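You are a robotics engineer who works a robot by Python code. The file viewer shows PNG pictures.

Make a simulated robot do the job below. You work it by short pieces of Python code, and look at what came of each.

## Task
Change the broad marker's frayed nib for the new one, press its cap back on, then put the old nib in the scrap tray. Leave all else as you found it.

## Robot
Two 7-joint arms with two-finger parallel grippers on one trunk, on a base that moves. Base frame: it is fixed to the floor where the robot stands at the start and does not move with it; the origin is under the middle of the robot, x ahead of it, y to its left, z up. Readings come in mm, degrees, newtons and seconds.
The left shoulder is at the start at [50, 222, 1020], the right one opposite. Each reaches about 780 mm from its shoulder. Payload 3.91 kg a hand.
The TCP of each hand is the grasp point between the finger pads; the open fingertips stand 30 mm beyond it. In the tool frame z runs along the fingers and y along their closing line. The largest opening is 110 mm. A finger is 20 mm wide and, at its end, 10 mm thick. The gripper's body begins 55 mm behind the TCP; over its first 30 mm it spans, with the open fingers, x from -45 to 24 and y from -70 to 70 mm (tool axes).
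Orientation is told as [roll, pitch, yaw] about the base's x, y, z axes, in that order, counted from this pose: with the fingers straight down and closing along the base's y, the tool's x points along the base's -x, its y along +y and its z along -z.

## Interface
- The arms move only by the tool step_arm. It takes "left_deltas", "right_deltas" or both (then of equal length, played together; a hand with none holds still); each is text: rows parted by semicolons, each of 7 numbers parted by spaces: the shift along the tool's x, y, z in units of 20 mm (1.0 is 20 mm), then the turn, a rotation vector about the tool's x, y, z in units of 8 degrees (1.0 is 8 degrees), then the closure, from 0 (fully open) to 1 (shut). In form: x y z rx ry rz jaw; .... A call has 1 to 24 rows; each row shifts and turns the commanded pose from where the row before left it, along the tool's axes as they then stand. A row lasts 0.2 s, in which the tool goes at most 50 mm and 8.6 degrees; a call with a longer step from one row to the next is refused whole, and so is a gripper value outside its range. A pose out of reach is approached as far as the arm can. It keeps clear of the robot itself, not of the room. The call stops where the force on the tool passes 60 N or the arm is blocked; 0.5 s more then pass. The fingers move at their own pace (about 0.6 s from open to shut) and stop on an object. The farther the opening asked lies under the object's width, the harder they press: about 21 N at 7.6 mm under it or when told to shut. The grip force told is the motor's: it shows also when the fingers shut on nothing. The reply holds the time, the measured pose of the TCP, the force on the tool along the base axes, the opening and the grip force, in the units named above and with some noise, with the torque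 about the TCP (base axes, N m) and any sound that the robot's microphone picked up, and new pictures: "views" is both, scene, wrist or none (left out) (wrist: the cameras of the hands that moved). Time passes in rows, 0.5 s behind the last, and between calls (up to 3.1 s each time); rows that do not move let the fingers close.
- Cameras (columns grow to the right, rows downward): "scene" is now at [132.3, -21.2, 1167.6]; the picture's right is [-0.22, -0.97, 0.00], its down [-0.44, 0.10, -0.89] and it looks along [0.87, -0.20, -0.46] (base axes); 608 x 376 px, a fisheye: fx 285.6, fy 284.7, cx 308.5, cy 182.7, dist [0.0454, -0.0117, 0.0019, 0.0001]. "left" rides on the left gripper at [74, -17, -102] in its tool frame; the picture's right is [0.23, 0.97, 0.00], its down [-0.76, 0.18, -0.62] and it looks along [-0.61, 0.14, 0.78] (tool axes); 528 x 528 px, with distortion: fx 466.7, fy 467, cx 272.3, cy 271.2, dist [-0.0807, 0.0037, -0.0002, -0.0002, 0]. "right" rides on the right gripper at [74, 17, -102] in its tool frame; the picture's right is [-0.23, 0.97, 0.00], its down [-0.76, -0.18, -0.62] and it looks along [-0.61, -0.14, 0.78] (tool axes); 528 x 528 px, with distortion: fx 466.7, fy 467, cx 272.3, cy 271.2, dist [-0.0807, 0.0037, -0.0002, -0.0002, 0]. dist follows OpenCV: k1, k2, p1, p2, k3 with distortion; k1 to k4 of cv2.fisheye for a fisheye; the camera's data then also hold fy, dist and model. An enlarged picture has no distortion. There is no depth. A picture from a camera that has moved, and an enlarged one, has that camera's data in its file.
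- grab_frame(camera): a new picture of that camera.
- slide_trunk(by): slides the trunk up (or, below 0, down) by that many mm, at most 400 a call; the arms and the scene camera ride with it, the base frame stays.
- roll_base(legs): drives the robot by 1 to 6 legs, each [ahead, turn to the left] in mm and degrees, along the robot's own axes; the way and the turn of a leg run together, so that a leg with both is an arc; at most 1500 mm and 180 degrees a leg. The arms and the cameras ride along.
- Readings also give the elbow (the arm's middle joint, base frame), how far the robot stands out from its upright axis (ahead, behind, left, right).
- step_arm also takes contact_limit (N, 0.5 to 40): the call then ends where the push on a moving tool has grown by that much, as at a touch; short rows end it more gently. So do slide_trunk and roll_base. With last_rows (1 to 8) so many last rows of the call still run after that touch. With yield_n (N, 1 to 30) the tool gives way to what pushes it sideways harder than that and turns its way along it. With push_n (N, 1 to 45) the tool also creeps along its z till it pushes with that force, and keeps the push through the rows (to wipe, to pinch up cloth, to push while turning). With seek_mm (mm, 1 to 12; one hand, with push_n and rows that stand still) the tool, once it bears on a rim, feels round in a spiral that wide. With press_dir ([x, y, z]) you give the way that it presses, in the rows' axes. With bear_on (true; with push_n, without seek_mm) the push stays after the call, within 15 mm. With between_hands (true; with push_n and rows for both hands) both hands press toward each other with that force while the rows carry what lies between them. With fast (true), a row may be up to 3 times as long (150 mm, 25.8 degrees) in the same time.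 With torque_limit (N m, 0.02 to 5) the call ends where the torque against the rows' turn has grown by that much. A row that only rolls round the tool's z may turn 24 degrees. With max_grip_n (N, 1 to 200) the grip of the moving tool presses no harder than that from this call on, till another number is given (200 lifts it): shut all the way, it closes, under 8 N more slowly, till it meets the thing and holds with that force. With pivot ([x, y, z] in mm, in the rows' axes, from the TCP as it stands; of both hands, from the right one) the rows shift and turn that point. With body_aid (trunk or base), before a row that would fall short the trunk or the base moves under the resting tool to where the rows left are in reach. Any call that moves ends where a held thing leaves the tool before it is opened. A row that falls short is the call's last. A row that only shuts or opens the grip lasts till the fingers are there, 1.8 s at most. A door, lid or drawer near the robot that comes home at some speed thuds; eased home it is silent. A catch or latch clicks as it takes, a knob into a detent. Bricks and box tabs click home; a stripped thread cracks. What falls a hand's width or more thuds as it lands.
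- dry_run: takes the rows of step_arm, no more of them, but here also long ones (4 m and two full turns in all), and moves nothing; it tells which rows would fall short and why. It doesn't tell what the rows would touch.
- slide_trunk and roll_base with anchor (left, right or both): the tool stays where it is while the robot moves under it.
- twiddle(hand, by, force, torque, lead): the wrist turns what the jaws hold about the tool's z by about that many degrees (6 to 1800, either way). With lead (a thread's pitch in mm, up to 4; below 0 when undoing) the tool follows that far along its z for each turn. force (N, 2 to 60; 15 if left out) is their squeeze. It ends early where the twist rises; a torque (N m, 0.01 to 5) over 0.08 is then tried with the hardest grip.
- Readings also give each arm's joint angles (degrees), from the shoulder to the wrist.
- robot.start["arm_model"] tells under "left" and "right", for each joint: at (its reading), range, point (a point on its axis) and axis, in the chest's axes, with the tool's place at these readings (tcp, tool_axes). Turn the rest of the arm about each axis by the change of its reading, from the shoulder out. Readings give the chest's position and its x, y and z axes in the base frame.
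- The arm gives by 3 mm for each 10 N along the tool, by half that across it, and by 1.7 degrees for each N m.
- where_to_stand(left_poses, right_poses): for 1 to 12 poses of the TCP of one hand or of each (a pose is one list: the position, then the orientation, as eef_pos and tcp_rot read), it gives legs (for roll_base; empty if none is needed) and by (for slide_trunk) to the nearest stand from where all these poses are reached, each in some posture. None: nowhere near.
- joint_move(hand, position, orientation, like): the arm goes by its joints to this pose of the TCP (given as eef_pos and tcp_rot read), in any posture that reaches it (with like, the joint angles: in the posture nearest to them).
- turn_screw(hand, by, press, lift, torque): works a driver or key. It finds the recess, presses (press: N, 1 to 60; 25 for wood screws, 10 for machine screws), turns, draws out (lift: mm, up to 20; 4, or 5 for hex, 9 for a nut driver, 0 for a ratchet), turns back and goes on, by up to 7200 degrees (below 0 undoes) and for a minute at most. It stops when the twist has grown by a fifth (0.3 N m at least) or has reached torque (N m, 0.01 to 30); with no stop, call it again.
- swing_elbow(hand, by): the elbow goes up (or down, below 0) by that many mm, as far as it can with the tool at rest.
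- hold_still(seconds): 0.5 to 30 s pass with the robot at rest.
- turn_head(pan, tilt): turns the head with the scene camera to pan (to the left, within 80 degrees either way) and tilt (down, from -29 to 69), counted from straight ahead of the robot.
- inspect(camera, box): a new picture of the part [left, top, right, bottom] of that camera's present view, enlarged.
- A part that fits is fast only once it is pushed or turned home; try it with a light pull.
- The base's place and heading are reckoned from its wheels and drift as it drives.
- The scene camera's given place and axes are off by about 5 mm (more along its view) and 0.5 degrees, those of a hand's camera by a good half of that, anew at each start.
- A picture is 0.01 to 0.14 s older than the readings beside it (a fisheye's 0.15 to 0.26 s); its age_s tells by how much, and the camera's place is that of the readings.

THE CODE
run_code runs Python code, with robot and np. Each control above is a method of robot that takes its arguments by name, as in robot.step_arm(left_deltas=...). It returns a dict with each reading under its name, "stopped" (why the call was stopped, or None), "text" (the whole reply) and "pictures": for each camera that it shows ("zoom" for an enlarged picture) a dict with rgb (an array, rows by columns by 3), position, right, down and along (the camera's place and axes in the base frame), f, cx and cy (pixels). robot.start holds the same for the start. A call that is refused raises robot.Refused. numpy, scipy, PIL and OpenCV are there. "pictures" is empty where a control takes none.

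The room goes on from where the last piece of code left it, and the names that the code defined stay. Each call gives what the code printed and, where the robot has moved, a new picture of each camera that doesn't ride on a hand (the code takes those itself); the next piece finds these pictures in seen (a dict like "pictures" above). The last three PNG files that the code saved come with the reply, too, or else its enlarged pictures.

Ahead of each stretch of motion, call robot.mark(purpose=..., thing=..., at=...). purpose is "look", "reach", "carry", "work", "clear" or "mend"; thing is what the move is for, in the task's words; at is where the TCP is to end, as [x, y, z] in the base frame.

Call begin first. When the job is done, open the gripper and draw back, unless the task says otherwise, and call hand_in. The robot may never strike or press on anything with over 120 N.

Request:
begin()

```text
The code runs in /workdir/runs/start0.
t: 0.0
left_eef_pos: [461.5, 41.0, 1159.9]
left_tcp_rot: [0.1, 0.0, 0.0]
left_force: [-0.2, 0.2, 0.7]
left_wrist_torque: [0.03, 0.04, -0.01]
left_width: 110.1
left_finger_force: 0.0
left_joint angles: [131.8, 2.8, -97.7, 44.7, -55.2, 115.2, -133.0]
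left_elbow: [272.3, 216.9, 1214.8]
right_eef_pos: [357.9, -297.1, 1211.3]
right_tcp_rot: [0.0, 0.0, 0.2]
right_force: [-0.3, 1.0, 0.5]
right_wrist_torque: [0.03, 0.03, 0.01]
right_width: 110.2
right_finger_force: 0.1
right_joint angles: [-11.8, 146.0, 39.3, 72.3, -37.7, 115.2, -158.7]
right_elbow: [117.7, -374.9, 1263.6]
trunk travel left (down, up): [-262.0, 221.0]
robot x, y, heading: [0.6, -2.8, 0.2]
stands out: [508.0, 293.0, 293.0, 450.0]
chest position: [-1.0, 0.6, 1019.4]
chest axes: [[1.0, 0.0, 0.0], [0.0, 1.0, 0.0], [0.0, 0.0, 1.0]]
head pan, tilt: [-12.9, 27.1]
at 0 s; pictures: scene
```

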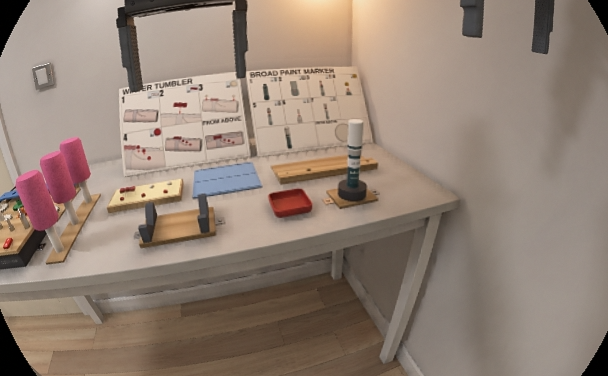

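```python
from PIL import Image
import cv2
print(robot.start.keys())
def sv(p,name,scale=1):
    im=Image.fromarray(p['rgb'] if isinstance(p,dict) else p)
    if scale!=1: im=im.resize((int(im.width*scale),int(im.height*scale)),Image.LANCZOS)
    im.save(name)
r=robot.inspect(camera='scene',box=[240,60,380,160]); print(r['text']); z1=r['pictures']['zoom']; sv(z1,'a.png'); print({k:v for k,v in z1.items() if k!='rgb'}, z1['rgb'].shape)
r=robot.inspect(camera='scene',box=[260,110,390,225]); z2=r['pictures']['zoom']; sv(z2,'b.png')
print({k:v for k,v in robot.start['pictures']['scene'].items() if k!='rgb'})
print(robot.start['arm_model'])
```

```text
dict_keys(['stopped', 'text', 't', 'left_eef_pos', 'left_tcp_rot', 'left_force', 'left_wrist_torque', 'left_width', 'left_finger_force', 'left_joint angles', 'left_elbow', 'right_eef_pos', 'right_tcp_rot', 'right_force', 'right_wrist_torque', 'right_width', 'right_finger_force', 'right_joint angles', 'right_elbow', 'trunk travel left (down, up)', 'robot x, y, heading', 'stands out', 'chest position', 'chest axes', 'head pan, tilt', 'pictures', 'arm_model'])
4.03 times; it has an f, cx and cy of its own
{'position': array([ 132.3,  -21.2, 1167.6]), 'right': array([-0.2234, -0.9747,  0.    ]), 'down': array([-0.4443,  0.1018, -0.8901]), 'along': array([ 0.8676, -0.1988, -0.4558]), 'f': 1151.3, 'cx': 297.1, 'cy': 617.3, 'age_s': 0.176} (608, 608, 3)
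{'position': array([ 132.3,  -21.2, 1167.6]), 'right': array([-0.2234, -0.9747,  0.    ]), 'down': array([-0.4443,  0.1018, -0.8901]), 'along': array([ 0.8676, -0.1988, -0.4558]), 'f': 285.6, 'cx': 308.5, 'cy': 182.7, 'fy': 284.7, 'dist': array([ 0.0454, -0.0117,  0.0019,  0.0001]), 'model': 'fisheye', 'age_s': 0.176}
{'left': {'at': [131.84, 2.75, -97.73, 44.68, -55.16, 115.16, -132.97], 'range': [[-66.0, 170.0], [-23.0, 147.0], [-147.0, 147.0], [2.0, 144.0], [-164.0, 164.0], [-115.0, 115.0], [-172.0, 172.0]], 'point': [[50.0, 157.8, 0.0], [50.0, 222.2, 0.0], [116.4, 226.5, 59.5], [274.0, 216.7, 196.9], [339.5, 170.5, 246.5], [460.3, 40.8, 329.8], [460.4, 40.8, 274.8]], 'axis': [[0.0, -1.0, 0.0], [-0.6671, 0.0, 0.745], [-0.7441, -0.048, -0.6663], [0.6562, 0.1343, -0.7425], [-0.617, 0.6619, -0.4256], [0.7314, 0.682, 0.0003], [-0.0005, 0.0002, 1.0]], 'slides': [False, False, False, False, False, False, False], 'tcp': [460.4, 40.8, 139.8], 'tool_axes': [[-1.0, -0.0005, -0.0005], [-0.0005, 1.0, -0.0002], [0.0005, -0.0002, -1.0]]}, 'right': {'at': [-11.84, 145.96, 39.29, 72.33, -37.71, 115.16, -158.65], 'range': [[-66.0, 170.0], [-23.0, 147.0], [-147.0, 147.0], [2.0, 144.0], [-164.0, 164.0], [-115.0, 115.0], [-172.0, 172.0]], 'point': [[50.0, -157.8, 0.0], [50.0, -222.2, 0.0], [65.2, -272.2, 72.4], [117.2, -378.3, 245.1], [193.1, -361.8, 298.6], [358.1, -297.1, 381.9], [358.1, -297.1, 326.9]], 'axis': [[0.0, -1.0, 0.0], [-0.9787, 0.0, 0.2052], [0.17, -0.5598, 0.811], [-0.5309, 0.6413, 0.554], [0.8426, 0.3301, 0.4254], [-0.365, 0.931, 0.0005], [0.0, 0.0005, -1.0]], 'slides': [False, False, False, False, False, False, False], 'tcp': [358.1, -297.0, 191.9], 'tool_axes': [[-1.0, -0.001, 0.0], [-0.001, 1.0, 0.0005], [0.0, 0.0005, -1.0]]}}
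at 0 s; pictures: a.png, b.png
```

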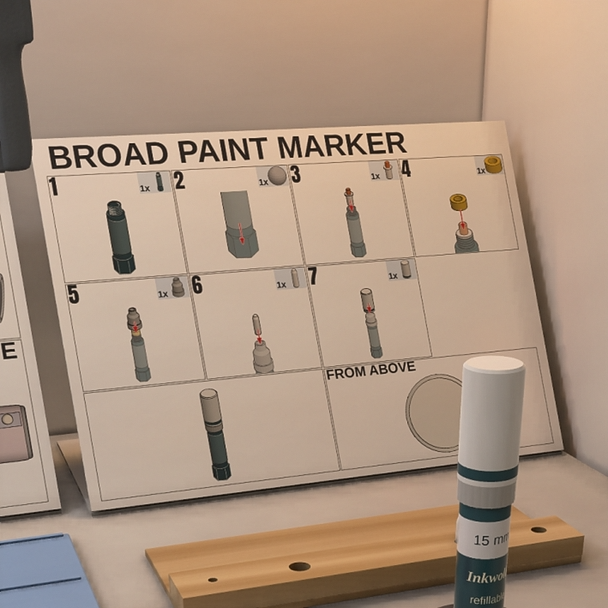

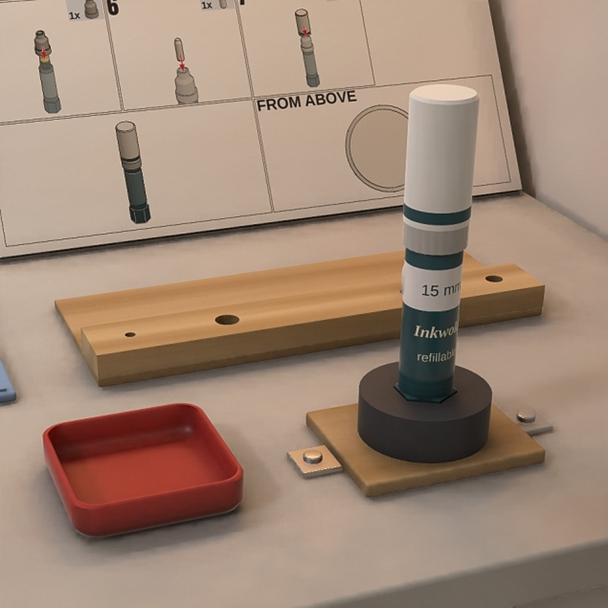

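```python
r=robot.inspect(camera='scene',box=[325,140,385,200]); z1=r['pictures']['zoom']; sv(z1,'a.png',1.5)
r=robot.inspect(camera='scene',box=[250,70,315,135]); z2=r['pictures']['zoom']; sv(z2,'b.png',1.5)
r=robot.inspect(camera='scene',box=[300,65,365,130]); z2=r['pictures']['zoom']; sv(z2,'c.png',1.5)
```

```text
at 0 s; pictures: a.png, b.png, c.png
```

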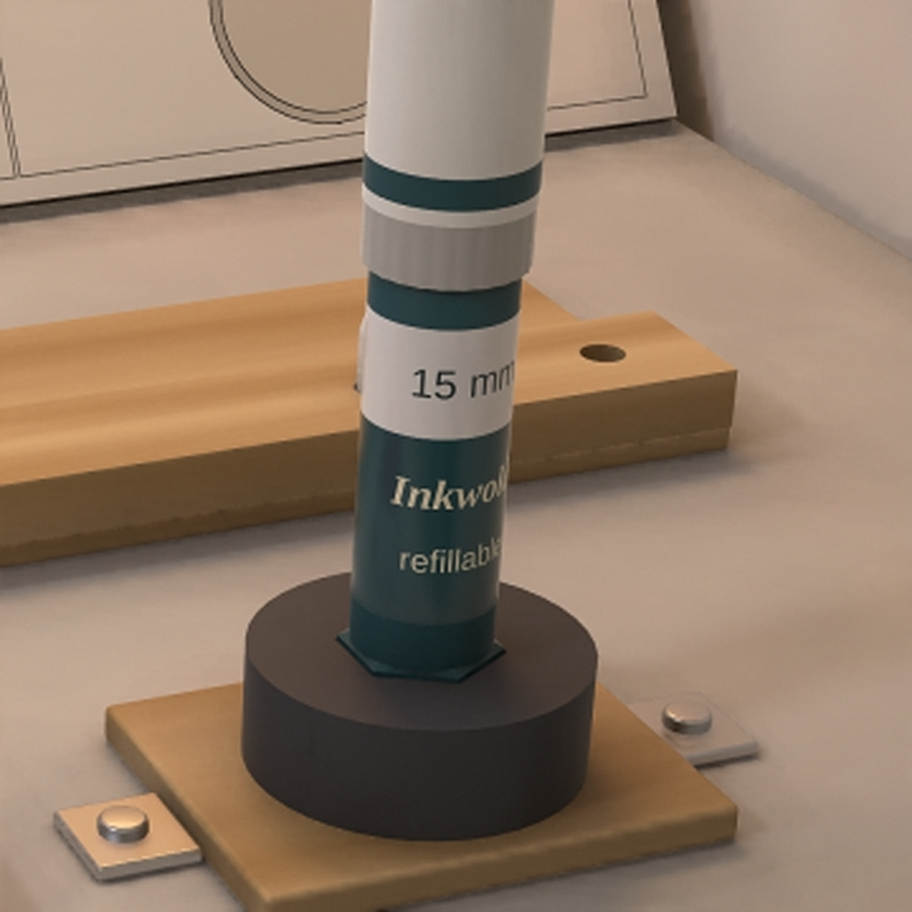

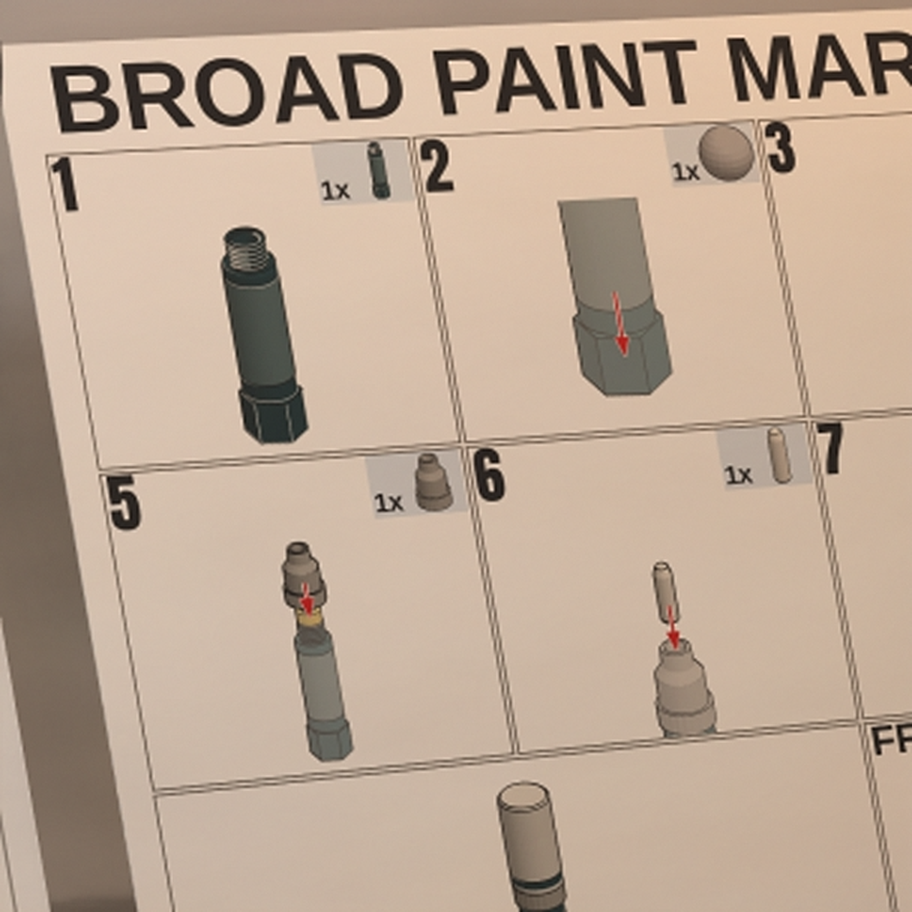

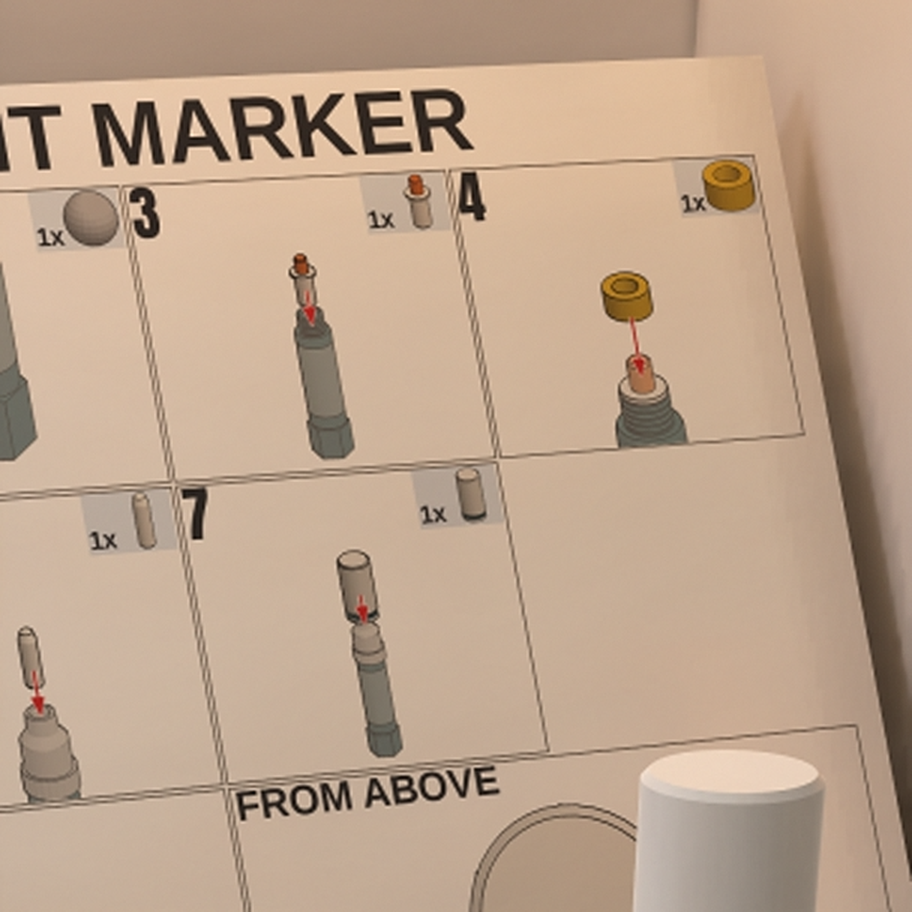

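```python
rl=robot.grab_frame(camera='left'); rr=robot.grab_frame(camera='right')
L0=rl['pictures']['left']; R0=rr['pictures']['right']
sv(L0,'a.png',1.5); sv(R0,'b.png',1.5)
for p in (L0,R0): print({k:v for k,v in p.items() if k!='rgb'})
S0=robot.grab_frame(camera='scene')['pictures']['scene']; sv(S0,'c.png',2)
```

```text
{'position': array([ 386.3,   23.9, 1259.9]), 'right': array([-0.2282,  0.9736,  0.0015]), 'down': array([0.7603, 0.1772, 0.625 ]), 'along': array([ 0.6082,  0.1438, -0.7807]), 'f': 466.7, 'cx': 272.3, 'cy': 271.2, 'fy': 467.0, 'dist': array([-0.0807,  0.0037, -0.0002, -0.0002,  0.    ]), 'model': 'radial', 'age_s': 0.105}
{'position': array([ 283.9, -279.6, 1315.1]), 'right': array([0.2264, 0.9741, 0.0013]), 'down': array([ 0.761 , -0.1778,  0.6239]), 'along': array([ 0.608 , -0.1403, -0.7815]), 'f': 466.7, 'cx': 272.3, 'cy': 271.2, 'fy': 467.0, 'dist': array([-0.0807,  0.0037, -0.0002, -0.0002,  0.    ]), 'model': 'radial', 'age_s': 0.111}
at 0 s; pictures: a.png, b.png, c.png
```

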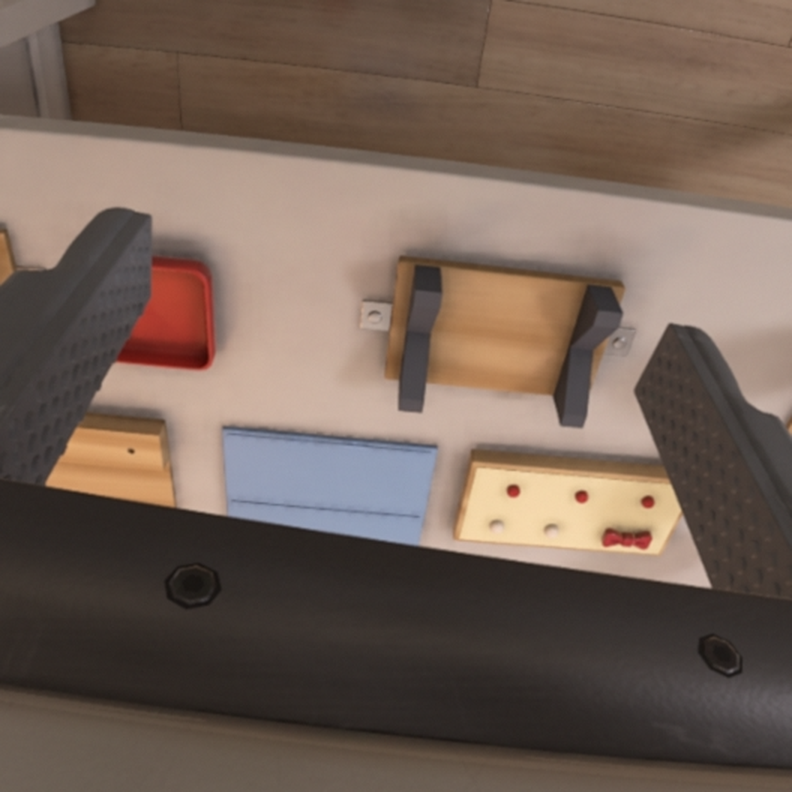

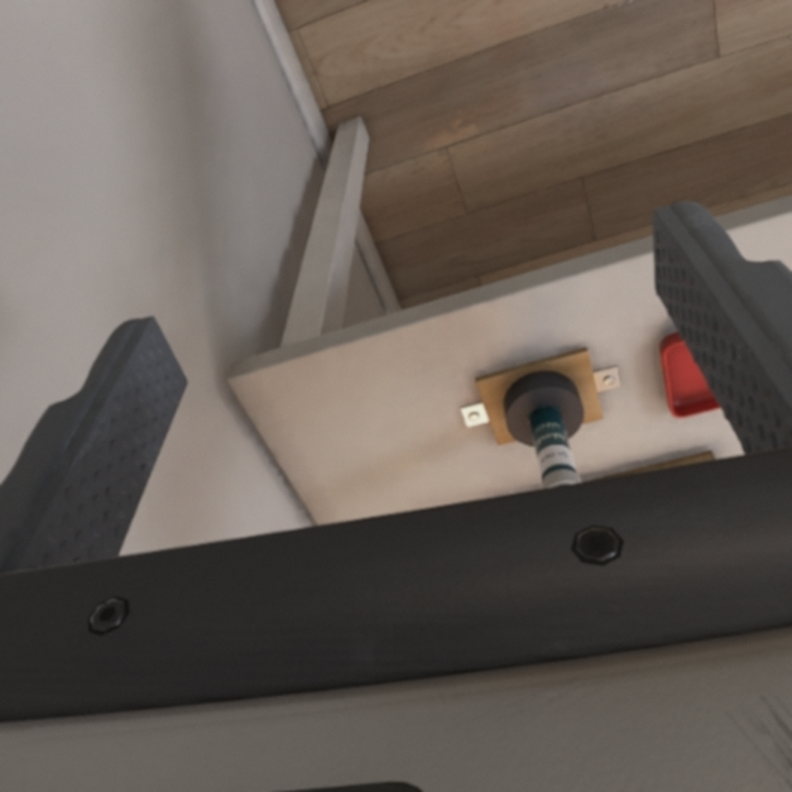

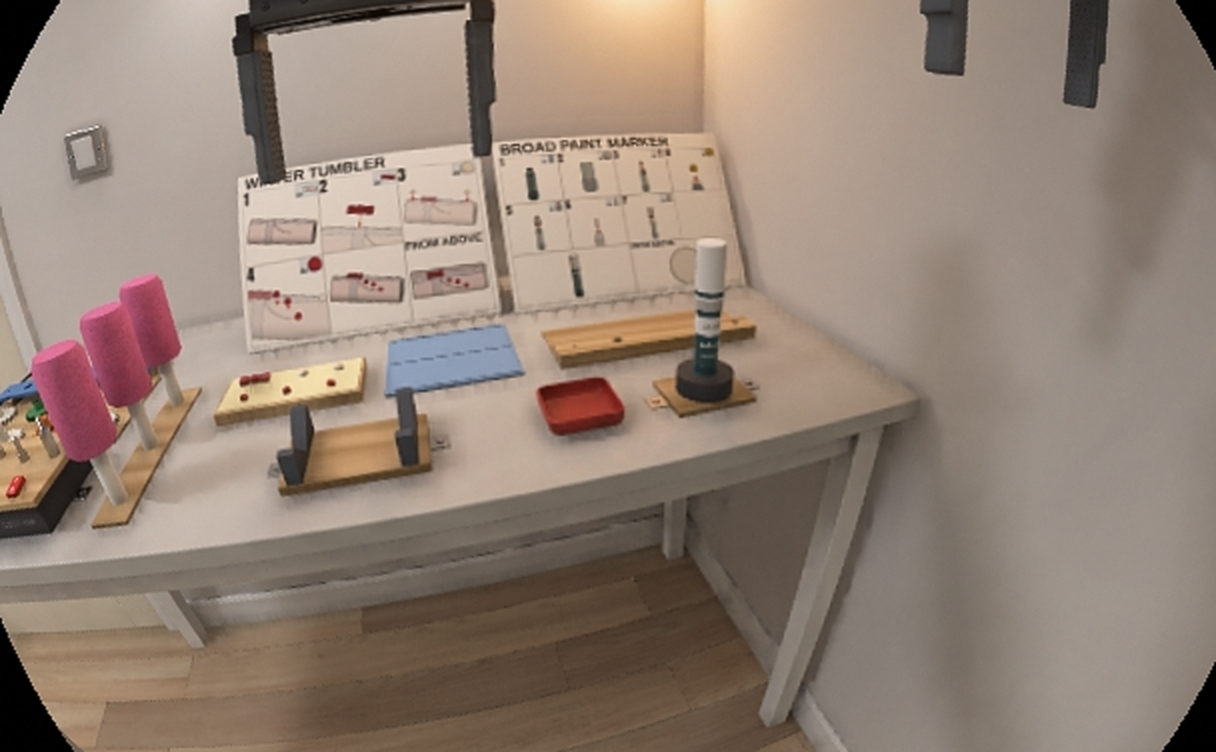

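```python
from scipy.spatial.transform import Rotation as Rot
from scipy.optimize import least_squares
np.set_printoptions(precision=2,suppress=True,linewidth=150)
def ray(p,u,v):
    f=p['f']; fy=p.get('fy',f)
    K=np.array([[f,0,p['cx']],[0,fy,p['cy']],[0,0,1.]])
    pt=np.array([[[u,v]]],float)
    if p.get('model')=='fisheye':
        x,y=cv2.fisheye.undistortPoints(pt,K,np.array(p['dist'],float))[0,0]
    elif p.get('model')=='radial':
        x,y=cv2.undistortPoints(pt,K,np.array(p['dist'],float))[0,0]
    else:
        x,y=(u-p['cx'])/f,(v-p['cy'])/fy
    d=x*np.array(p['right'])+y*np.array(p['down'])+np.array(p['along'])
    return np.array(p['position'],float),d/np.linalg.norm(d)
def proj(p,P):
    P=np.atleast_2d(np.array(P,float))
    Q=(P-p['position'])@np.array([p['right'],p['down'],p['along']]).T
    f=p['f']; fy=p.get('fy',f)
    K=np.array([[f,0,p['cx']],[0,fy,p['cy']],[0,0,1.]])
    if p.get('model')=='fisheye':
        uv=cv2.fisheye.projectPoints(Q[:,None,:],np.zeros(3),np.zeros(3),K,np.array(p['dist'],float))[0][:,0]
    elif p.get('model')=='radial':
        uv=cv2.projectPoints(Q,np.zeros(3),np.zeros(3),K,np.array(p['dist'],float))[0][:,0]
    else:
        uv=np.c_[Q[:,0]/Q[:,2]*f+p['cx'],Q[:,1]/Q[:,2]*fy+p['cy']]
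    return uv if len(uv)>1 else uv[0]
def tri(*obs):
    A=np.zeros((3,3));b=np.zeros(3);rs=[]
    for p,u,v in obs:
        o,d=ray(p,u,v);M=np.eye(3)-np.outer(d,d);A+=M;b+=M@o;rs.append((o,M))
    X=np.linalg.solve(A,b)
    return X,[round(float(np.linalg.norm(M@(X-o))),2) for o,M in rs]
def onz(p,u,v,z):
    o,d=ray(p,u,v);return o+d*(z-o[2])/d[2]
def zoom(cam,box,name=None,s=1):
    z=robot.inspect(camera=cam,box=[int(b) for b in box])['pictures']['zoom']
    if name: sv(z,name,s)
    return z
ZR=zoom('right',[290,190,490,350],'a.png')
ZL=zoom('left',[0,140,200,340],'b.png')
ZS=zoom('scene',[260,105,390,235],'c.png')
for z in (ZR,ZL,ZS): print(z['rgb'].shape,z['f'],z['cx'],z['cy'])
```

```text
(528, 528, 3) 1204.2 -45.8 267.0
(528, 528, 3) 1175.0 710.4 345.6
(608, 608, 3) 1277.8 224.8 365.2
at 0 s; pictures: a.png, b.png, c.png
```

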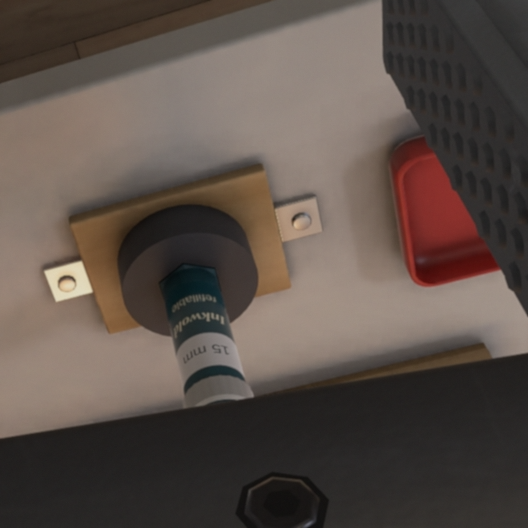

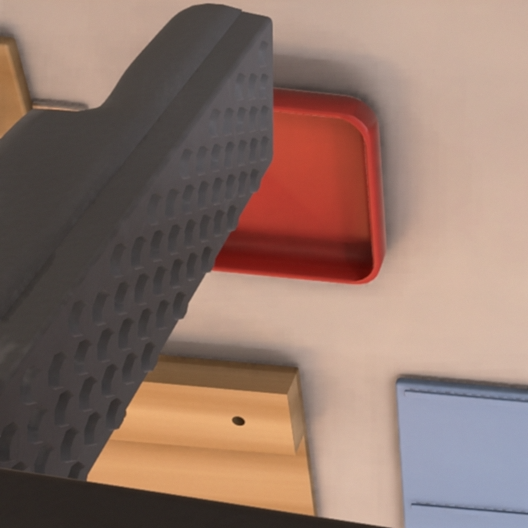

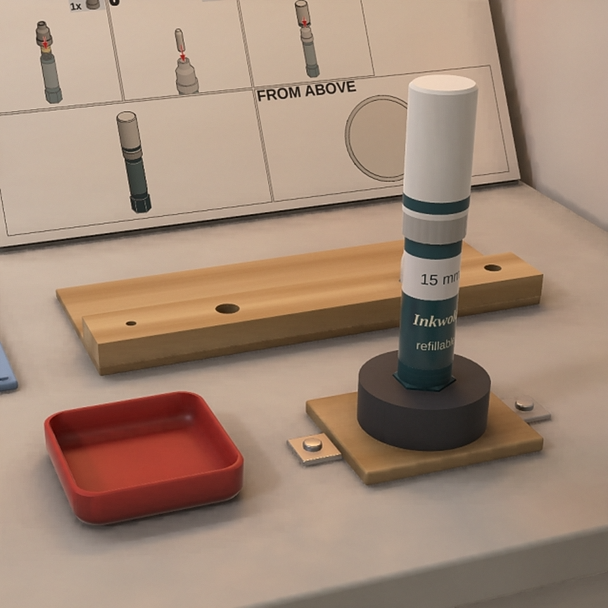

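```python
print('bolt L',tri((ZR,302,221),(ZS,313,443)))
print('bolt R',tri((ZR,67,284),(ZS,524,403)))
print('plate near left top',tri((ZR,264,169),(ZS,366,473)))
print('plate near right top',tri((ZR,69,221),(ZS,543,438)))
print('plate far left top',tri((ZR,290,287),(ZS,306,402)))
print('small hole',tri((ZL,238,421),(ZS,131,323)))
print('rack near left top',tri((ZL,288,394),(ZS,98,345)))
print('hex near',tri((ZR,184,265),(ZS,436,389)))
```

```text
bolt L (array([ 668.81, -190.86,  835.25]), [0.84, 0.84])
bolt R (array([ 679.58, -311.07,  838.15]), [0.6, 0.6])
plate near left top (array([ 632.22, -207.09,  837.06]), [1.14, 1.14])
plate near right top (array([ 638.93, -302.89,  840.46]), [1.09, 1.09])
plate far left top (array([ 709.92, -199.1 ,  835.97]), [0.94, 0.94])
small hole (array([ 806.13, -113.85,  846.1 ]), [5.57, 5.57])
rack near left top (array([784.43, -91.21, 844.75]), [5.63, 5.63])
hex near (array([ 660.64, -252.28,  863.1 ]), [1.21, 1.21])
at 0 s; pictures: none, as the robot has not moved
```

```python
print('table corner',tri((R0,229/1.5,379/1.5),(S0,917/2,397/2)))
for uv in [(229,379),(640,256),(790,211)]: print('edge R',onz(R0,uv[0]/1.5,uv[1]/1.5,830))
for uv in [(0,128),(400,170),(790,218)]: print('edge L',onz(L0,uv[0]/1.5,uv[1]/1.5,830))
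for uv in [(275,0),(331,140),(400,305)]: print('skirting floor',onz(R0,uv[0]/1.5,uv[1]/1.5,0))
print('table far right',onz(S0,750/2,287/2,830), onz(R0,315/1.5,523/1.5,830))
# marker heights
C=np.array([674.2,-251.0])
def onaxis(p,u,v,C):
    o,d=ray(p,u,v); t=np.dot(C-o[:2],d[:2])/np.dot(d[:2],d[:2]); P=o+t*d
    return P, float(np.cross(d[:2]/np.linalg.norm(d[:2]),P[:2]-C))
for n,uv in dict(topL=(409,83),topR=(477,84),capbotL=(403,208),capbotR=(470,208),colL=(402,232),colR=(467,234),barL=(400,330),barR=(457,330),holdL=(358,380),holdR=(491,382)).items():
    print(n,onaxis(ZS,*uv,C))
for n,uv in dict(h1=(131,323),h2=(228,308),nib=(402,280),h4=(492,267)).items(): print(n,onz(ZS,*uv,846))
for n,uv in dict(a=(45,415),b=(195,390),c=(243,463),d=(78,497)).items(): print('tray',n,onz(ZS,*uv,848))
print('card',onz(ZS,520,181,830),onz(ZS,0,246,830))
```

```text
table corner (array([ 591.69, -506.14,  838.42]), [1.02, 1.02])
edge R [ 596.17 -510.65  830.  ]
edge R [ 557.86 -160.64  830.  ]
edge R [544.33 -47.63 830.  ]
edge L [ 564.36 -191.98  830.  ]
edge L [538.37  54.83 830.  ]
edge L [507.24 313.47 830.  ]
skirting floor [ 406.07 -536.01    0.  ]
skirting floor [ 655.78 -512.23    0.  ]
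skirting floor [1029.38 -469.84    0.  ]
table far right [1027.85 -475.62  830.  ] [ 788.03 -494.61  830.  ]
topL (array([ 680.87, -233.8 , 1015.27]), 18.447380911241446)
topR (array([ 669.17, -262.21, 1016.13]), -12.286983041254338)
capbotL (array([ 680.5 , -234.83,  954.56]), 17.356048378371963)
capbotR (array([ 668.31, -264.01,  956.53]), -14.281958747027032)
colL (array([ 680.4 , -235.11,  942.25]), 17.0616502989579)
colR (array([ 668.43, -263.76,  943.26]), -14.000405134990368)
barL (array([ 679.62, -237.27,  889.64]), 14.762885224508747)
barR (array([ 668.67, -263.25,  891.96]), -13.43829933876243)
holdL (array([ 685.77, -218.55,  860.18]), 34.44788104396867)
holdR (array([ 659.78, -280.35,  865.11]), -32.70244085236978)
h1 [ 810.09 -119.71  846.  ]
h2 [ 818.04 -180.31  846.  ]
nib [ 835.   -297.62  846.  ]
h4 [ 842.11 -361.93  846.  ]
tray a [706.82 -58.79 848.  ]
tray b [ 716.13 -138.81  848.  ]
tray c [ 638.86 -146.19  848.  ]
tray d [626.89 -65.74 848.  ]
card [1039.51 -473.4   830.  ] [991.18 -54.55 830.  ]
at 0 s; pictures: none, as the robot has not moved
```

```python
R0m=np.array([[-1,0,0],[0,1,0],[0,0,-1.]])
def Rm(rpy): return Rot.from_euler('xyz',rpy,degrees=True).as_matrix()@R0m
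def rpy(R): return Rot.from_matrix(R@R0m.T).as_euler('xyz',degrees=True)
AM=robot.start['arm_model']
def fk(hand,q):
    m=AM[hand]; Rr=np.eye(3); t=np.zeros(3); pts=[]
    for i in range(7):
        p=np.array(m['point'][i]);a=np.array(m['axis'][i])
        pts.append(Rr@p+t)
        Ri=Rot.from_rotvec(a/np.linalg.norm(a)*np.radians(q[i]-m['at'][i])).as_matrix()
        t=t+Rr@(p-Ri@p); Rr=Rr@Ri
    return Rr@np.array(m['tcp'])+t, Rr@np.array(m['tool_axes']).T, np.array(pts)
def side(head,tilt):
    h=np.radians(head);t=np.radians(tilt)
    z=np.array([np.cos(h)*np.cos(t),np.sin(h)*np.cos(t),-np.sin(t)]); x=np.array([np.cos(h)*np.sin(t),np.sin(h)*np.sin(t),np.cos(t)])
    return np.c_[x,np.cross(z,x),z]
rp=[[675,-249,1000,0,0,0],[675,-249,1100,0,0,0],[835,-303,878,0,0,0],[842,-362,878,0,0,0],[835,-303,1060,0,0,0],[670,-100,880,0,0,0],[760,-250,875,0,0,0]]
lp=[[675,-249,1030,0,0,-45],[675,-249,1080,0,0,-45],[670,-100,885,0,0,-45],[675,-249,910]+list(rpy(side(-65,12)))]
r=robot.where_to_stand(left_poses=[[float(v) for v in p] for p in lp],right_poses=rp); print(r)
r=robot.dry_run(right_deltas="-5 2 10 0 0 0 0.4"); print(r)
```

```text
{'stopped': None, 'text': 'legs: [[0.0, -21.8], [403.9, 0.0], [0.0, 21.8]]\nby: 100.0', 'legs': [[0.0, -21.8], [403.9, 0.0], [0.0, 21.8]], 'by': 100.0, 'pictures': {}}
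{'stopped': None, 'text': 'every row is in reach', 'every row is in reach': '', 'pictures': {}}
at 0 s; pictures: scene
```

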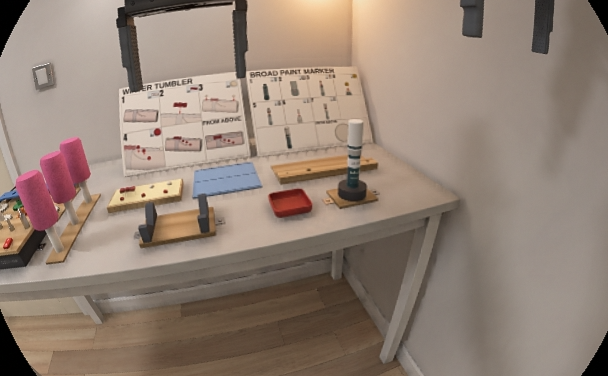

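```python
def ik_all(hand,P,R,base,n=25,seed=0,q0=None):
    bx,by,bh,bz=base; Rb=Rot.from_euler('z',bh,degrees=True).as_matrix(); o=np.array([bx,by,bz])
    Pl=Rb.T@(np.array(P)-o); Rl=Rb.T@R
    rg=np.array(AM[hand]['range']); rng=np.random.default_rng(seed); out=[]
    def res(q):
        p,r,_=fk(hand,q); return np.r_[p-Pl,200*Rot.from_matrix(r@Rl.T).as_rotvec()]
    for i in range(n):
        qs=rng.uniform(rg[:,0]+2,rg[:,1]-2) if q0 is None else np.clip(q0,rg[:,0]+1.1,rg[:,1]-1.1)
        s=least_squares(res,qs,bounds=(rg[:,0]+1,rg[:,1]-1),max_nfev=40)
        if s.cost<0.5: out.append((s.x,Rb@fk(hand,s.x)[2][3]+o))
    return out
def wall(x): return -536+(x-406)*0.1
import time;t0=time.time()
for base in [(300,60,0,1020)]:
    for hand,P,R in [('right',[675,-249,1010],Rm([0,0,0])),('right',[675,-249,1090],Rm([0,0,0])),('right',[835,-303,878],Rm([0,0,0])),('right',[842,-362,878],Rm([0,0,0])),('left',[675,-249,910],side(-55,15)),('left',[675,-249,1010],side(-55,20)),('left',[670,-100,870],side(-55,90))]:
        o=ik_all(hand,P,R,base,n=14); print(hand,P,len(o))
        for q,e in sorted(o,key=lambda a:a[1][2]): print('   ',q.round(0),e.round(0),round(e[1]-75-wall(e[0])))
print(time.time()-t0)
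```

```text
right [675, -249, 1010] 6
    [ 113.   65.  -82.  107.  109. -114.   46.] [ 481. -424. 1078.] 30
    [ 114.   65.  -83.  107.  109. -114.   46.] [ 480. -424. 1079.] 29
    [ -38.  117.   61.  107.  117. -101.   41.] [ 451. -419. 1134.] 38
    [  -9.  142.   14.  107.  -40.   77. -158.] [ 407. -342. 1251.] 119
    [158. -22. 141. 107.  32.  72. 136.] [ 468.  -63. 1275.] 391
    [ 161.  -18.  146.  107. -153.  -69.  -40.] [ 458.  -79. 1285.] 377
right [675, -249, 1090] 3
    [ 142.   57. -108.   95.  -60.  114. -140.] [ 464. -402. 1156.] 53
    [ 146.   56. -113.   95.  122. -112.   39.] [ 458. -400. 1164.] 56
    [ 166.  -16.  146.   95. -159.  -83.  -34.] [ 434.  -92. 1297.] 366
right [835, -303, 878] 5
    [  71.   42.  -44.   68.   63. -114.   14.] [ 572. -352.  960.] 92
    [  83.   48.  -68.   68.   79. -104.   18.] [ 562. -371. 1003.] 74
    [  88.   49.  -77.   68.   85. -100.   19.] [ 560. -374. 1019.] 71
    [  90.   49.  -80.   68.  -94.   99. -161.] [ 559. -375. 1024.] 71
    [ -57.  140.   38.   68.  -55.   74. -168.] [ 557. -344. 1134.] 102
right [842, -362, 878] 3
    [  72.   42.  -37.   57.   54. -114.    1.] [ 574. -351.  962.] 93
    [  74.   43.  -42.   57.   58. -112.    2.] [ 570. -357.  970.] 88
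    [  89.   50.  -76.   57.   82. -100.    7.] [ 558. -376. 1020.] 70
left [675, -249, 910] 4
    [  78.  -15.  -93.   90.    8.  -52. -103.] [626. 184. 962.] 624
    [  97.  -18. -107.   90.   11.  -49.  -78.] [ 625.  170. 1049.] 609
    [ 102.  -20. -110.   90.   12.  -48.  -72.] [ 619.  163. 1069.] 603
    [ 106.  -22. -113.   90.   12.  -47.  -66.] [ 611.  156. 1088.] 596
left [675, -249, 1010] 2
    [ 118.  -17. -101.   88.   40.  -41.  -87.] [ 597.  175. 1149.] 617
    [ 130.  -20. -109.   88.   40.  -34.  -73.] [ 565.  162. 1189.] 607
left [670, -100, 870] 1
    [  73.  -20.  -63.   71.   62. -114. -153.] [614. 162. 950.] 603
5.882430076599121
at 0 s; pictures: none, as the robot has not moved
```

```python
qL=np.array(robot.start['left_joint angles']); qR=np.array(robot.start['right_joint angles'])
base=(315,45,0,1020)
for hand,P,R,q0 in [('right',[675,-249,1010],Rm([0,0,-20]),qR),('right',[675,-249,1090],Rm([0,0,-20]),qR),('right',[835,-303,878],Rm([0,0,-20]),qR),('right',[842,-362,878],Rm([0,0,-20]),qR),('right',[690,-370,875],Rm([0,0,-20]),qR),('right',[765,-170,875],Rm([0,0,-20]),qR),('right',[670,-100,875],Rm([0,0,-20]),qR),
   ('left',[675,-249,910],side(-70,15),qL),('left',[675,-249,1010],side(-70,15),qL),('left',[675,-249,1050],side(-70,15),qL),('left',[670,-100,870],side(-70,70),qL)]:
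    o=ik_all(hand,P,R,base,n=1,q0=q0); print(hand,P,len(o))
    for q,e in sorted(o,key=lambda a:a[1][2]): print('   ',q.round(0),e.round(0),round(e[1]-75-wall(e[0])))
```

```text
right [675, -249, 1010] 0
right [675, -249, 1090] 0
right [835, -303, 878] 0
right [842, -362, 878] 1
    [ -51.  146.   15.   66.  -36.   68. -162.] [ 570. -340. 1162.] 104
right [690, -370, 875] 0
right [765, -170, 875] 1
    [ -47.  146.   38.  101.  -57.   64. -118.] [ 559. -336. 1182.] 110
right [670, -100, 875] 1
    [-44. 146.  47. 122. -63.  62. -93.] [ 552. -332. 1194.] 115
left [675, -249, 910] 1
    [  81.   -7.  -94.   94.   15.  -34. -110.] [653. 209. 971.] 645
left [675, -249, 1010] 1
    [ 121.  -11. -108.   95.   15.  -24.  -66.] [ 615.  192. 1165.] 632
left [675, -249, 1050] 1
    [ 126.  -10. -105.   93.   26.  -21.  -73.] [ 603.  198. 1186.] 640
left [670, -100, 870] 0
at 0 s; pictures: none, as the robot has not moved
```

```python
def ik_track(hand,P,R,base,q0,it=300):
    bx,by,bh,bz=base; Rb=Rot.from_euler('z',bh,degrees=True).as_matrix(); o=np.array([bx,by,bz])
    Pl=Rb.T@(np.array(P)-o); Rl=Rb.T@R
    rg=np.array(AM[hand]['range']); q=np.clip(np.array(q0,float),rg[:,0]+1,rg[:,1]-1)
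    def res(q):
        p,r,_=fk(hand,q); return np.r_[p-Pl,200*Rot.from_matrix(r@Rl.T).as_rotvec()]
    for k in range(it):
        e=res(q)
        if np.linalg.norm(e)<0.3: break
        J=np.array([(res(q+0.01*np.eye(7)[i])-e)/0.01 for i in range(7)]).T
        e=e*min(1,15/np.linalg.norm(e)); free=np.ones(7,bool)
        for _ in range(4):
            Jf=J*free; dq=-Jf.T@np.linalg.solve(Jf@Jf.T+0.02*np.eye(6),e)
            bad=((q<=rg[:,0]+1)&(dq<0))|((q>=rg[:,1]-1)&(dq>0))
            if not bad.any(): break
            free&=~bad
        q=np.clip(q+dq,rg[:,0]+1,rg[:,1]-1)
    return q,Rb@fk(hand,q)[2][3]+o,np.linalg.norm(res(q))
q=qR
for P in [[675,-249,1090],[675,-249,1010],[675,-249,1090],[690,-370,875],[675,-249,1090],[765,-170,875],[835,-303,1000],[835,-303,878],[842,-362,878]]:
    q,e,er=ik_track('right',P,Rm([0,0,-20]),base,q); print(P,q.round(0),e.round(0),round(er,1),round(e[1]-75-wall(e[0])))
q=qL
for P,R in [([660,-180,1040],side(-70,25)),([675,-249,1010],side(-70,15)),([675,-249,910],side(-70,15)),([675,-249,1050],side(-70,15)),([670,-100,870],side(-70,70)),([670,-100,870],side(-40,70))]:
    q,e,er=ik_track('left',P,R,base,q); print(P,q.round(0),e.round(0),round(er,1))
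print(side(-70,15),rpy(side(-70,15)),rpy(side(0,90)))
```

```text
[675, -249, 1090] [  -8.  138.   29.   99.  -41.   94. -132.] [ 415. -369. 1242.] 0.0 91
[675, -249, 1010] [ -11.  133.   24.  111.  -47.   83. -128.] [ 423. -388. 1223.] 0.1 71
[675, -249, 1090] [  -8.  138.   29.   99.  -41.   94. -133.] [ 415. -369. 1242.] 0.1 91
[690, -370, 875] [ -17.  115.    8.  107.  -69.   74. -141.] [ 421. -445. 1139.] 0.1 15
[675, -249, 1090] [  -8.  138.   29.   99.  -41.   94. -132.] [ 415. -370. 1242.] 0.1 91
[765, -170, 875] [ -46.  146.   37.  101.  -56.   63. -118.] [ 559. -334. 1184.] 0.1 112
[835, -303, 1000] [ -45.  143.   39.   65.  -51.   89. -148.] [ 550. -346. 1182.] 0.0 101
[835, -303, 878] [ -54.  139.   36.   75.  -55.   72. -144.] [ 563. -363. 1144.] 0.0 83
[842, -362, 878] [ -57.  136.   36.   66.  -55.   75. -154.] [ 560. -374. 1130.] 0.0 71
[660, -180, 1040] [ 152.   -8. -123.  106.  -23.  -11.   -0.] [ 510.  209. 1274.] 0.0
[675, -249, 1010] [ 144.  -22. -125.   95.  -20.  -25.   -3.] [ 532.  141. 1232.] 0.1
[675, -249, 910] [ 121.  -22. -126.   94.  -14.  -34.  -29.] [ 602.  141. 1149.] 0.2
[675, -249, 1050] [ 140.  -15. -117.   93.   -4.  -18.  -26.] [ 553.  173. 1232.] 0.0
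[670, -100, 870] [ 146.  -22. -135.   97.   -4.   26.  -21.] [ 527.  143. 1238.] 0.2
[670, -100, 870] [ 146.  -22. -129.   98.  -38.   29.   42.] [ 528.  141. 1236.] 0.0
[[ 0.09 -0.94  0.33]
 [-0.24 -0.34 -0.91]
 [ 0.97  0.   -0.26]] [ -0.  75. 110.] [  0.   0. 180.]
at 0 s; pictures: none, as the robot has not moved
```

```python
robot.mark(purpose='reach',thing="broad marker's cap",at=[678,-252,1211])
r=robot.roll_base(legs=[[160,16],[160,-16]]); print(r['text'])
if r['stopped'] is None:
    robot.mark(purpose='look',thing='broad marker',at=[float(v) for v in r['right_eef_pos']])
    r=robot.turn_head(pan=-45,tilt=30); print(r['text'])
last=r
R1=robot.grab_frame(camera='right')['pictures']['right']; sv(R1,'a.png',1.5)
S1=robot.grab_frame(camera='scene')['pictures']['scene']; sv(S1,'b.png',2)
```

```text
t: 3.0
left_eef_pos: [777.5, 84.9, 1159.1]
left_tcp_rot: [0.1, 0.0, 0.1]
left_force: [-0.7, -0.4, 0.3]
left_wrist_torque: [0.0, 0.03, 0.01]
left_width: 110.1
left_finger_force: 0.1
left_joint angles: [131.8, 2.8, -97.6, 44.9, -55.2, 115.1, -132.9]
left_elbow: [593.4, 261.5, 1214.0]
right_eef_pos: [676.4, -253.5, 1211.2]
right_tcp_rot: [0.0, 0.0, 0.3]
right_force: [0.0, -0.7, -0.3]
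right_wrist_torque: [0.0, -0.01, 0.02]
right_width: 110.2
right_finger_force: 0.1
right_joint angles: [-11.9, 145.9, 39.3, 72.3, -37.8, 115.1, -158.7]
right_elbow: [436.0, -333.9, 1265.4]
trunk travel left (down, up): [-262.0, 221.0]
robot x, y, heading: [318.6, 46.1, 0.1]
stands out: [508.0, 293.0, 293.0, 450.0]
chest position: [318.1, 43.8, 1018.4]
chest axes: [[1.0, 0.0019, -0.0001], [-0.0019, 1.0, 0.0001], [0.0001, -0.0001, 1.0]]
head pan, tilt: [-12.9, 27.1]
t: 4.4
left_eef_pos: [777.7, 84.8, 1159.1]
left_tcp_rot: [0.1, 0.0, 0.1]
left_force: [0.2, -0.4, 0.2]
left_wrist_torque: [0.01, 0.05, -0.05]
left_width: 110.1
left_finger_force: 0.1
left_joint angles: [131.8, 2.8, -97.6, 44.9, -55.2, 115.1, -132.9]
left_elbow: [593.4, 261.5, 1214.0]
right_eef_pos: [676.4, -253.5, 1211.3]
right_tcp_rot: [0.0, 0.0, 0.3]
right_force: [0.5, 0.0, -0.2]
right_wrist_torque: [0.0, -0.03, 0.0]
right_width: 110.2
right_finger_force: 0.2
right_joint angles: [-11.9, 145.9, 39.3, 72.3, -37.8, 115.2, -158.7]
right_elbow: [436.0, -333.9, 1265.4]
trunk travel left (down, up): [-262.0, 221.0]
robot x, y, heading: [318.8, 46.1, 0.1]
stands out: [508.0, 293.0, 293.0, 450.0]
chest position: [318.2, 43.8, 1018.4]
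chest axes: [[1.0, 0.0018, 0.0], [-0.0018, 1.0, 0.0], [0.0, 0.0, 1.0]]
head pan, tilt: [-45.1, 30.1]
at 4 s; pictures: scene, a.png, b.png
```

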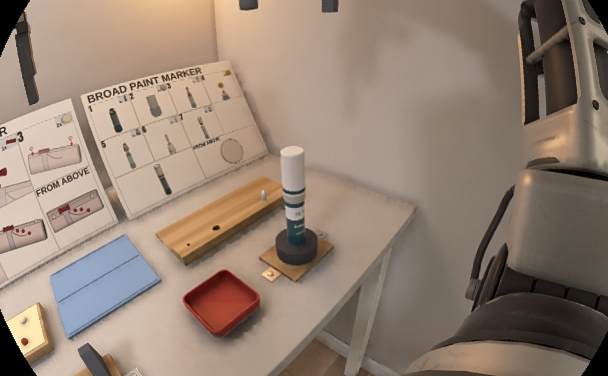

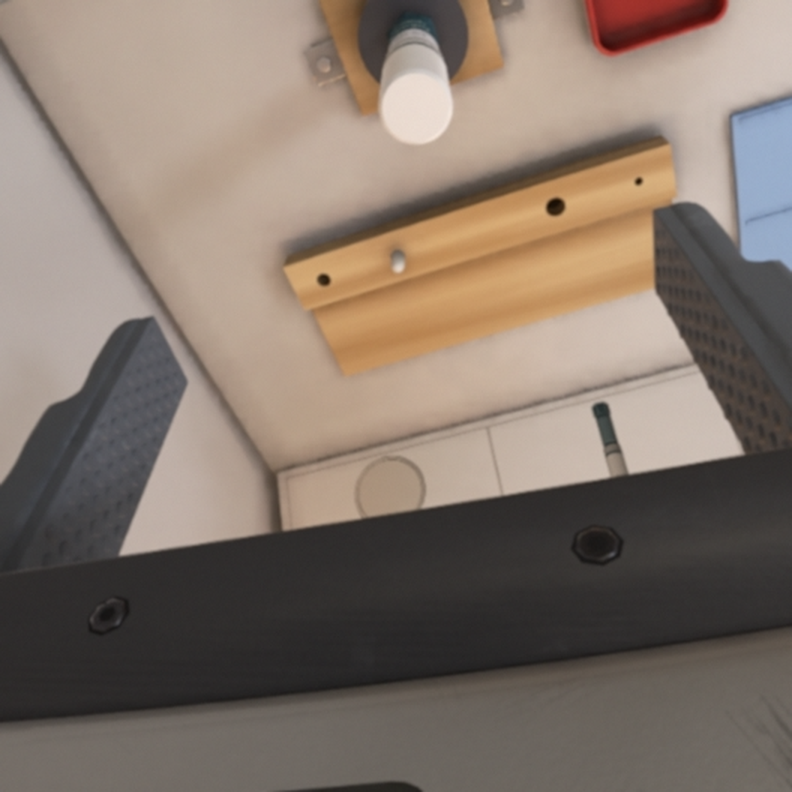

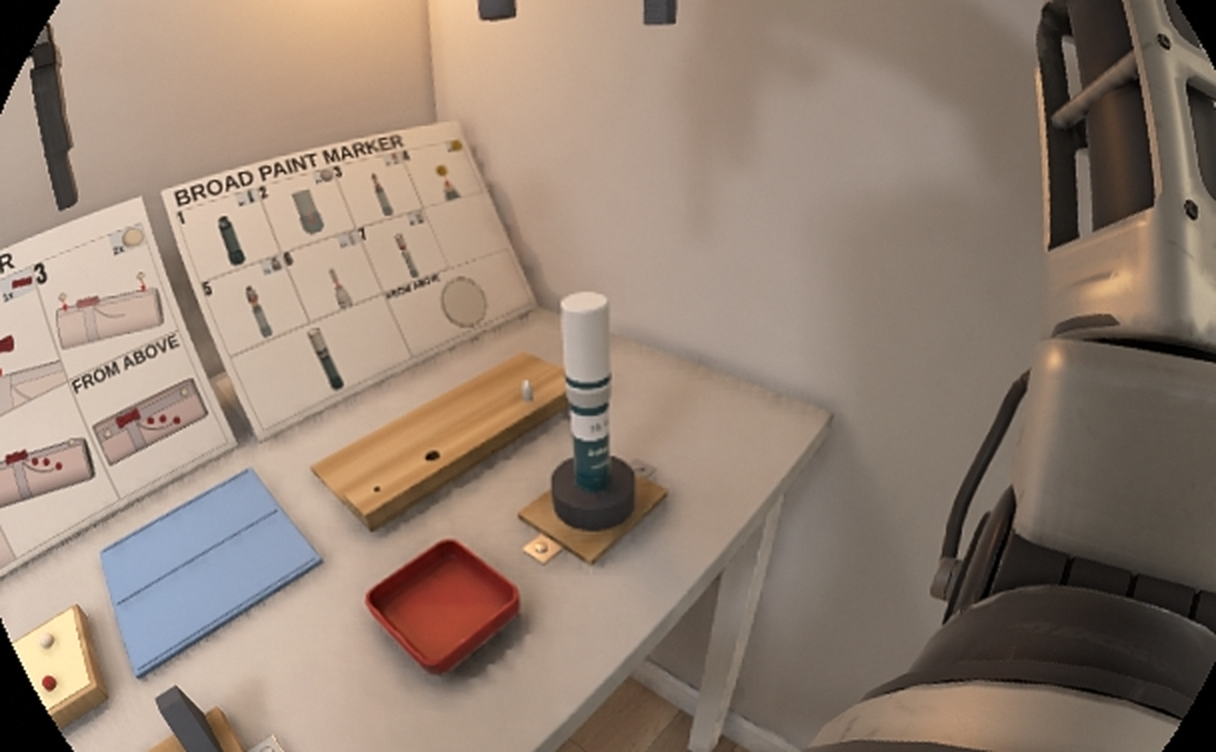

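```python
ZS1=zoom('scene',[245,135,335,225],'a.png',1.5)
ZR1=zoom('right',[230,10,326,106],'b.png',1.5)
ZR1n=zoom('right',[195,135,283,223],'c.png',1.5)
ZS1b=zoom('scene',[250,205,340,295]); ZS1c=zoom('scene',[160,190,250,280]); ZR1c=zoom('right',[355,80,455,180]); ZS1f=zoom('scene',[230,0,350,60]); ZS1t=zoom('scene',[175,255,270,350])
for z in (ZS1,ZR1): print({k:v for k,v in z.items() if k!='rgb'})
```

```text
{'position': array([ 423.7,  -22.6, 1162.8]), 'right': array([-0.71, -0.71,  0.  ]), 'down': array([-0.35,  0.35, -0.87]), 'along': array([ 0.61, -0.61, -0.5 ]), 'f': 1879.7, 'cx': 429.3, 'cy': 322.3, 'age_s': 0.19}
{'position': array([ 602.3, -237.2, 1315.9]), 'right': array([0.22, 0.97, 0.  ]), 'down': array([ 0.76, -0.18,  0.62]), 'along': array([ 0.61, -0.14, -0.78]), 'f': 2427.4, 'cx': 233.3, 'cy': 1395.4, 'age_s': 0.126}
at 4 s; pictures: a.png, b.png, c.png
```

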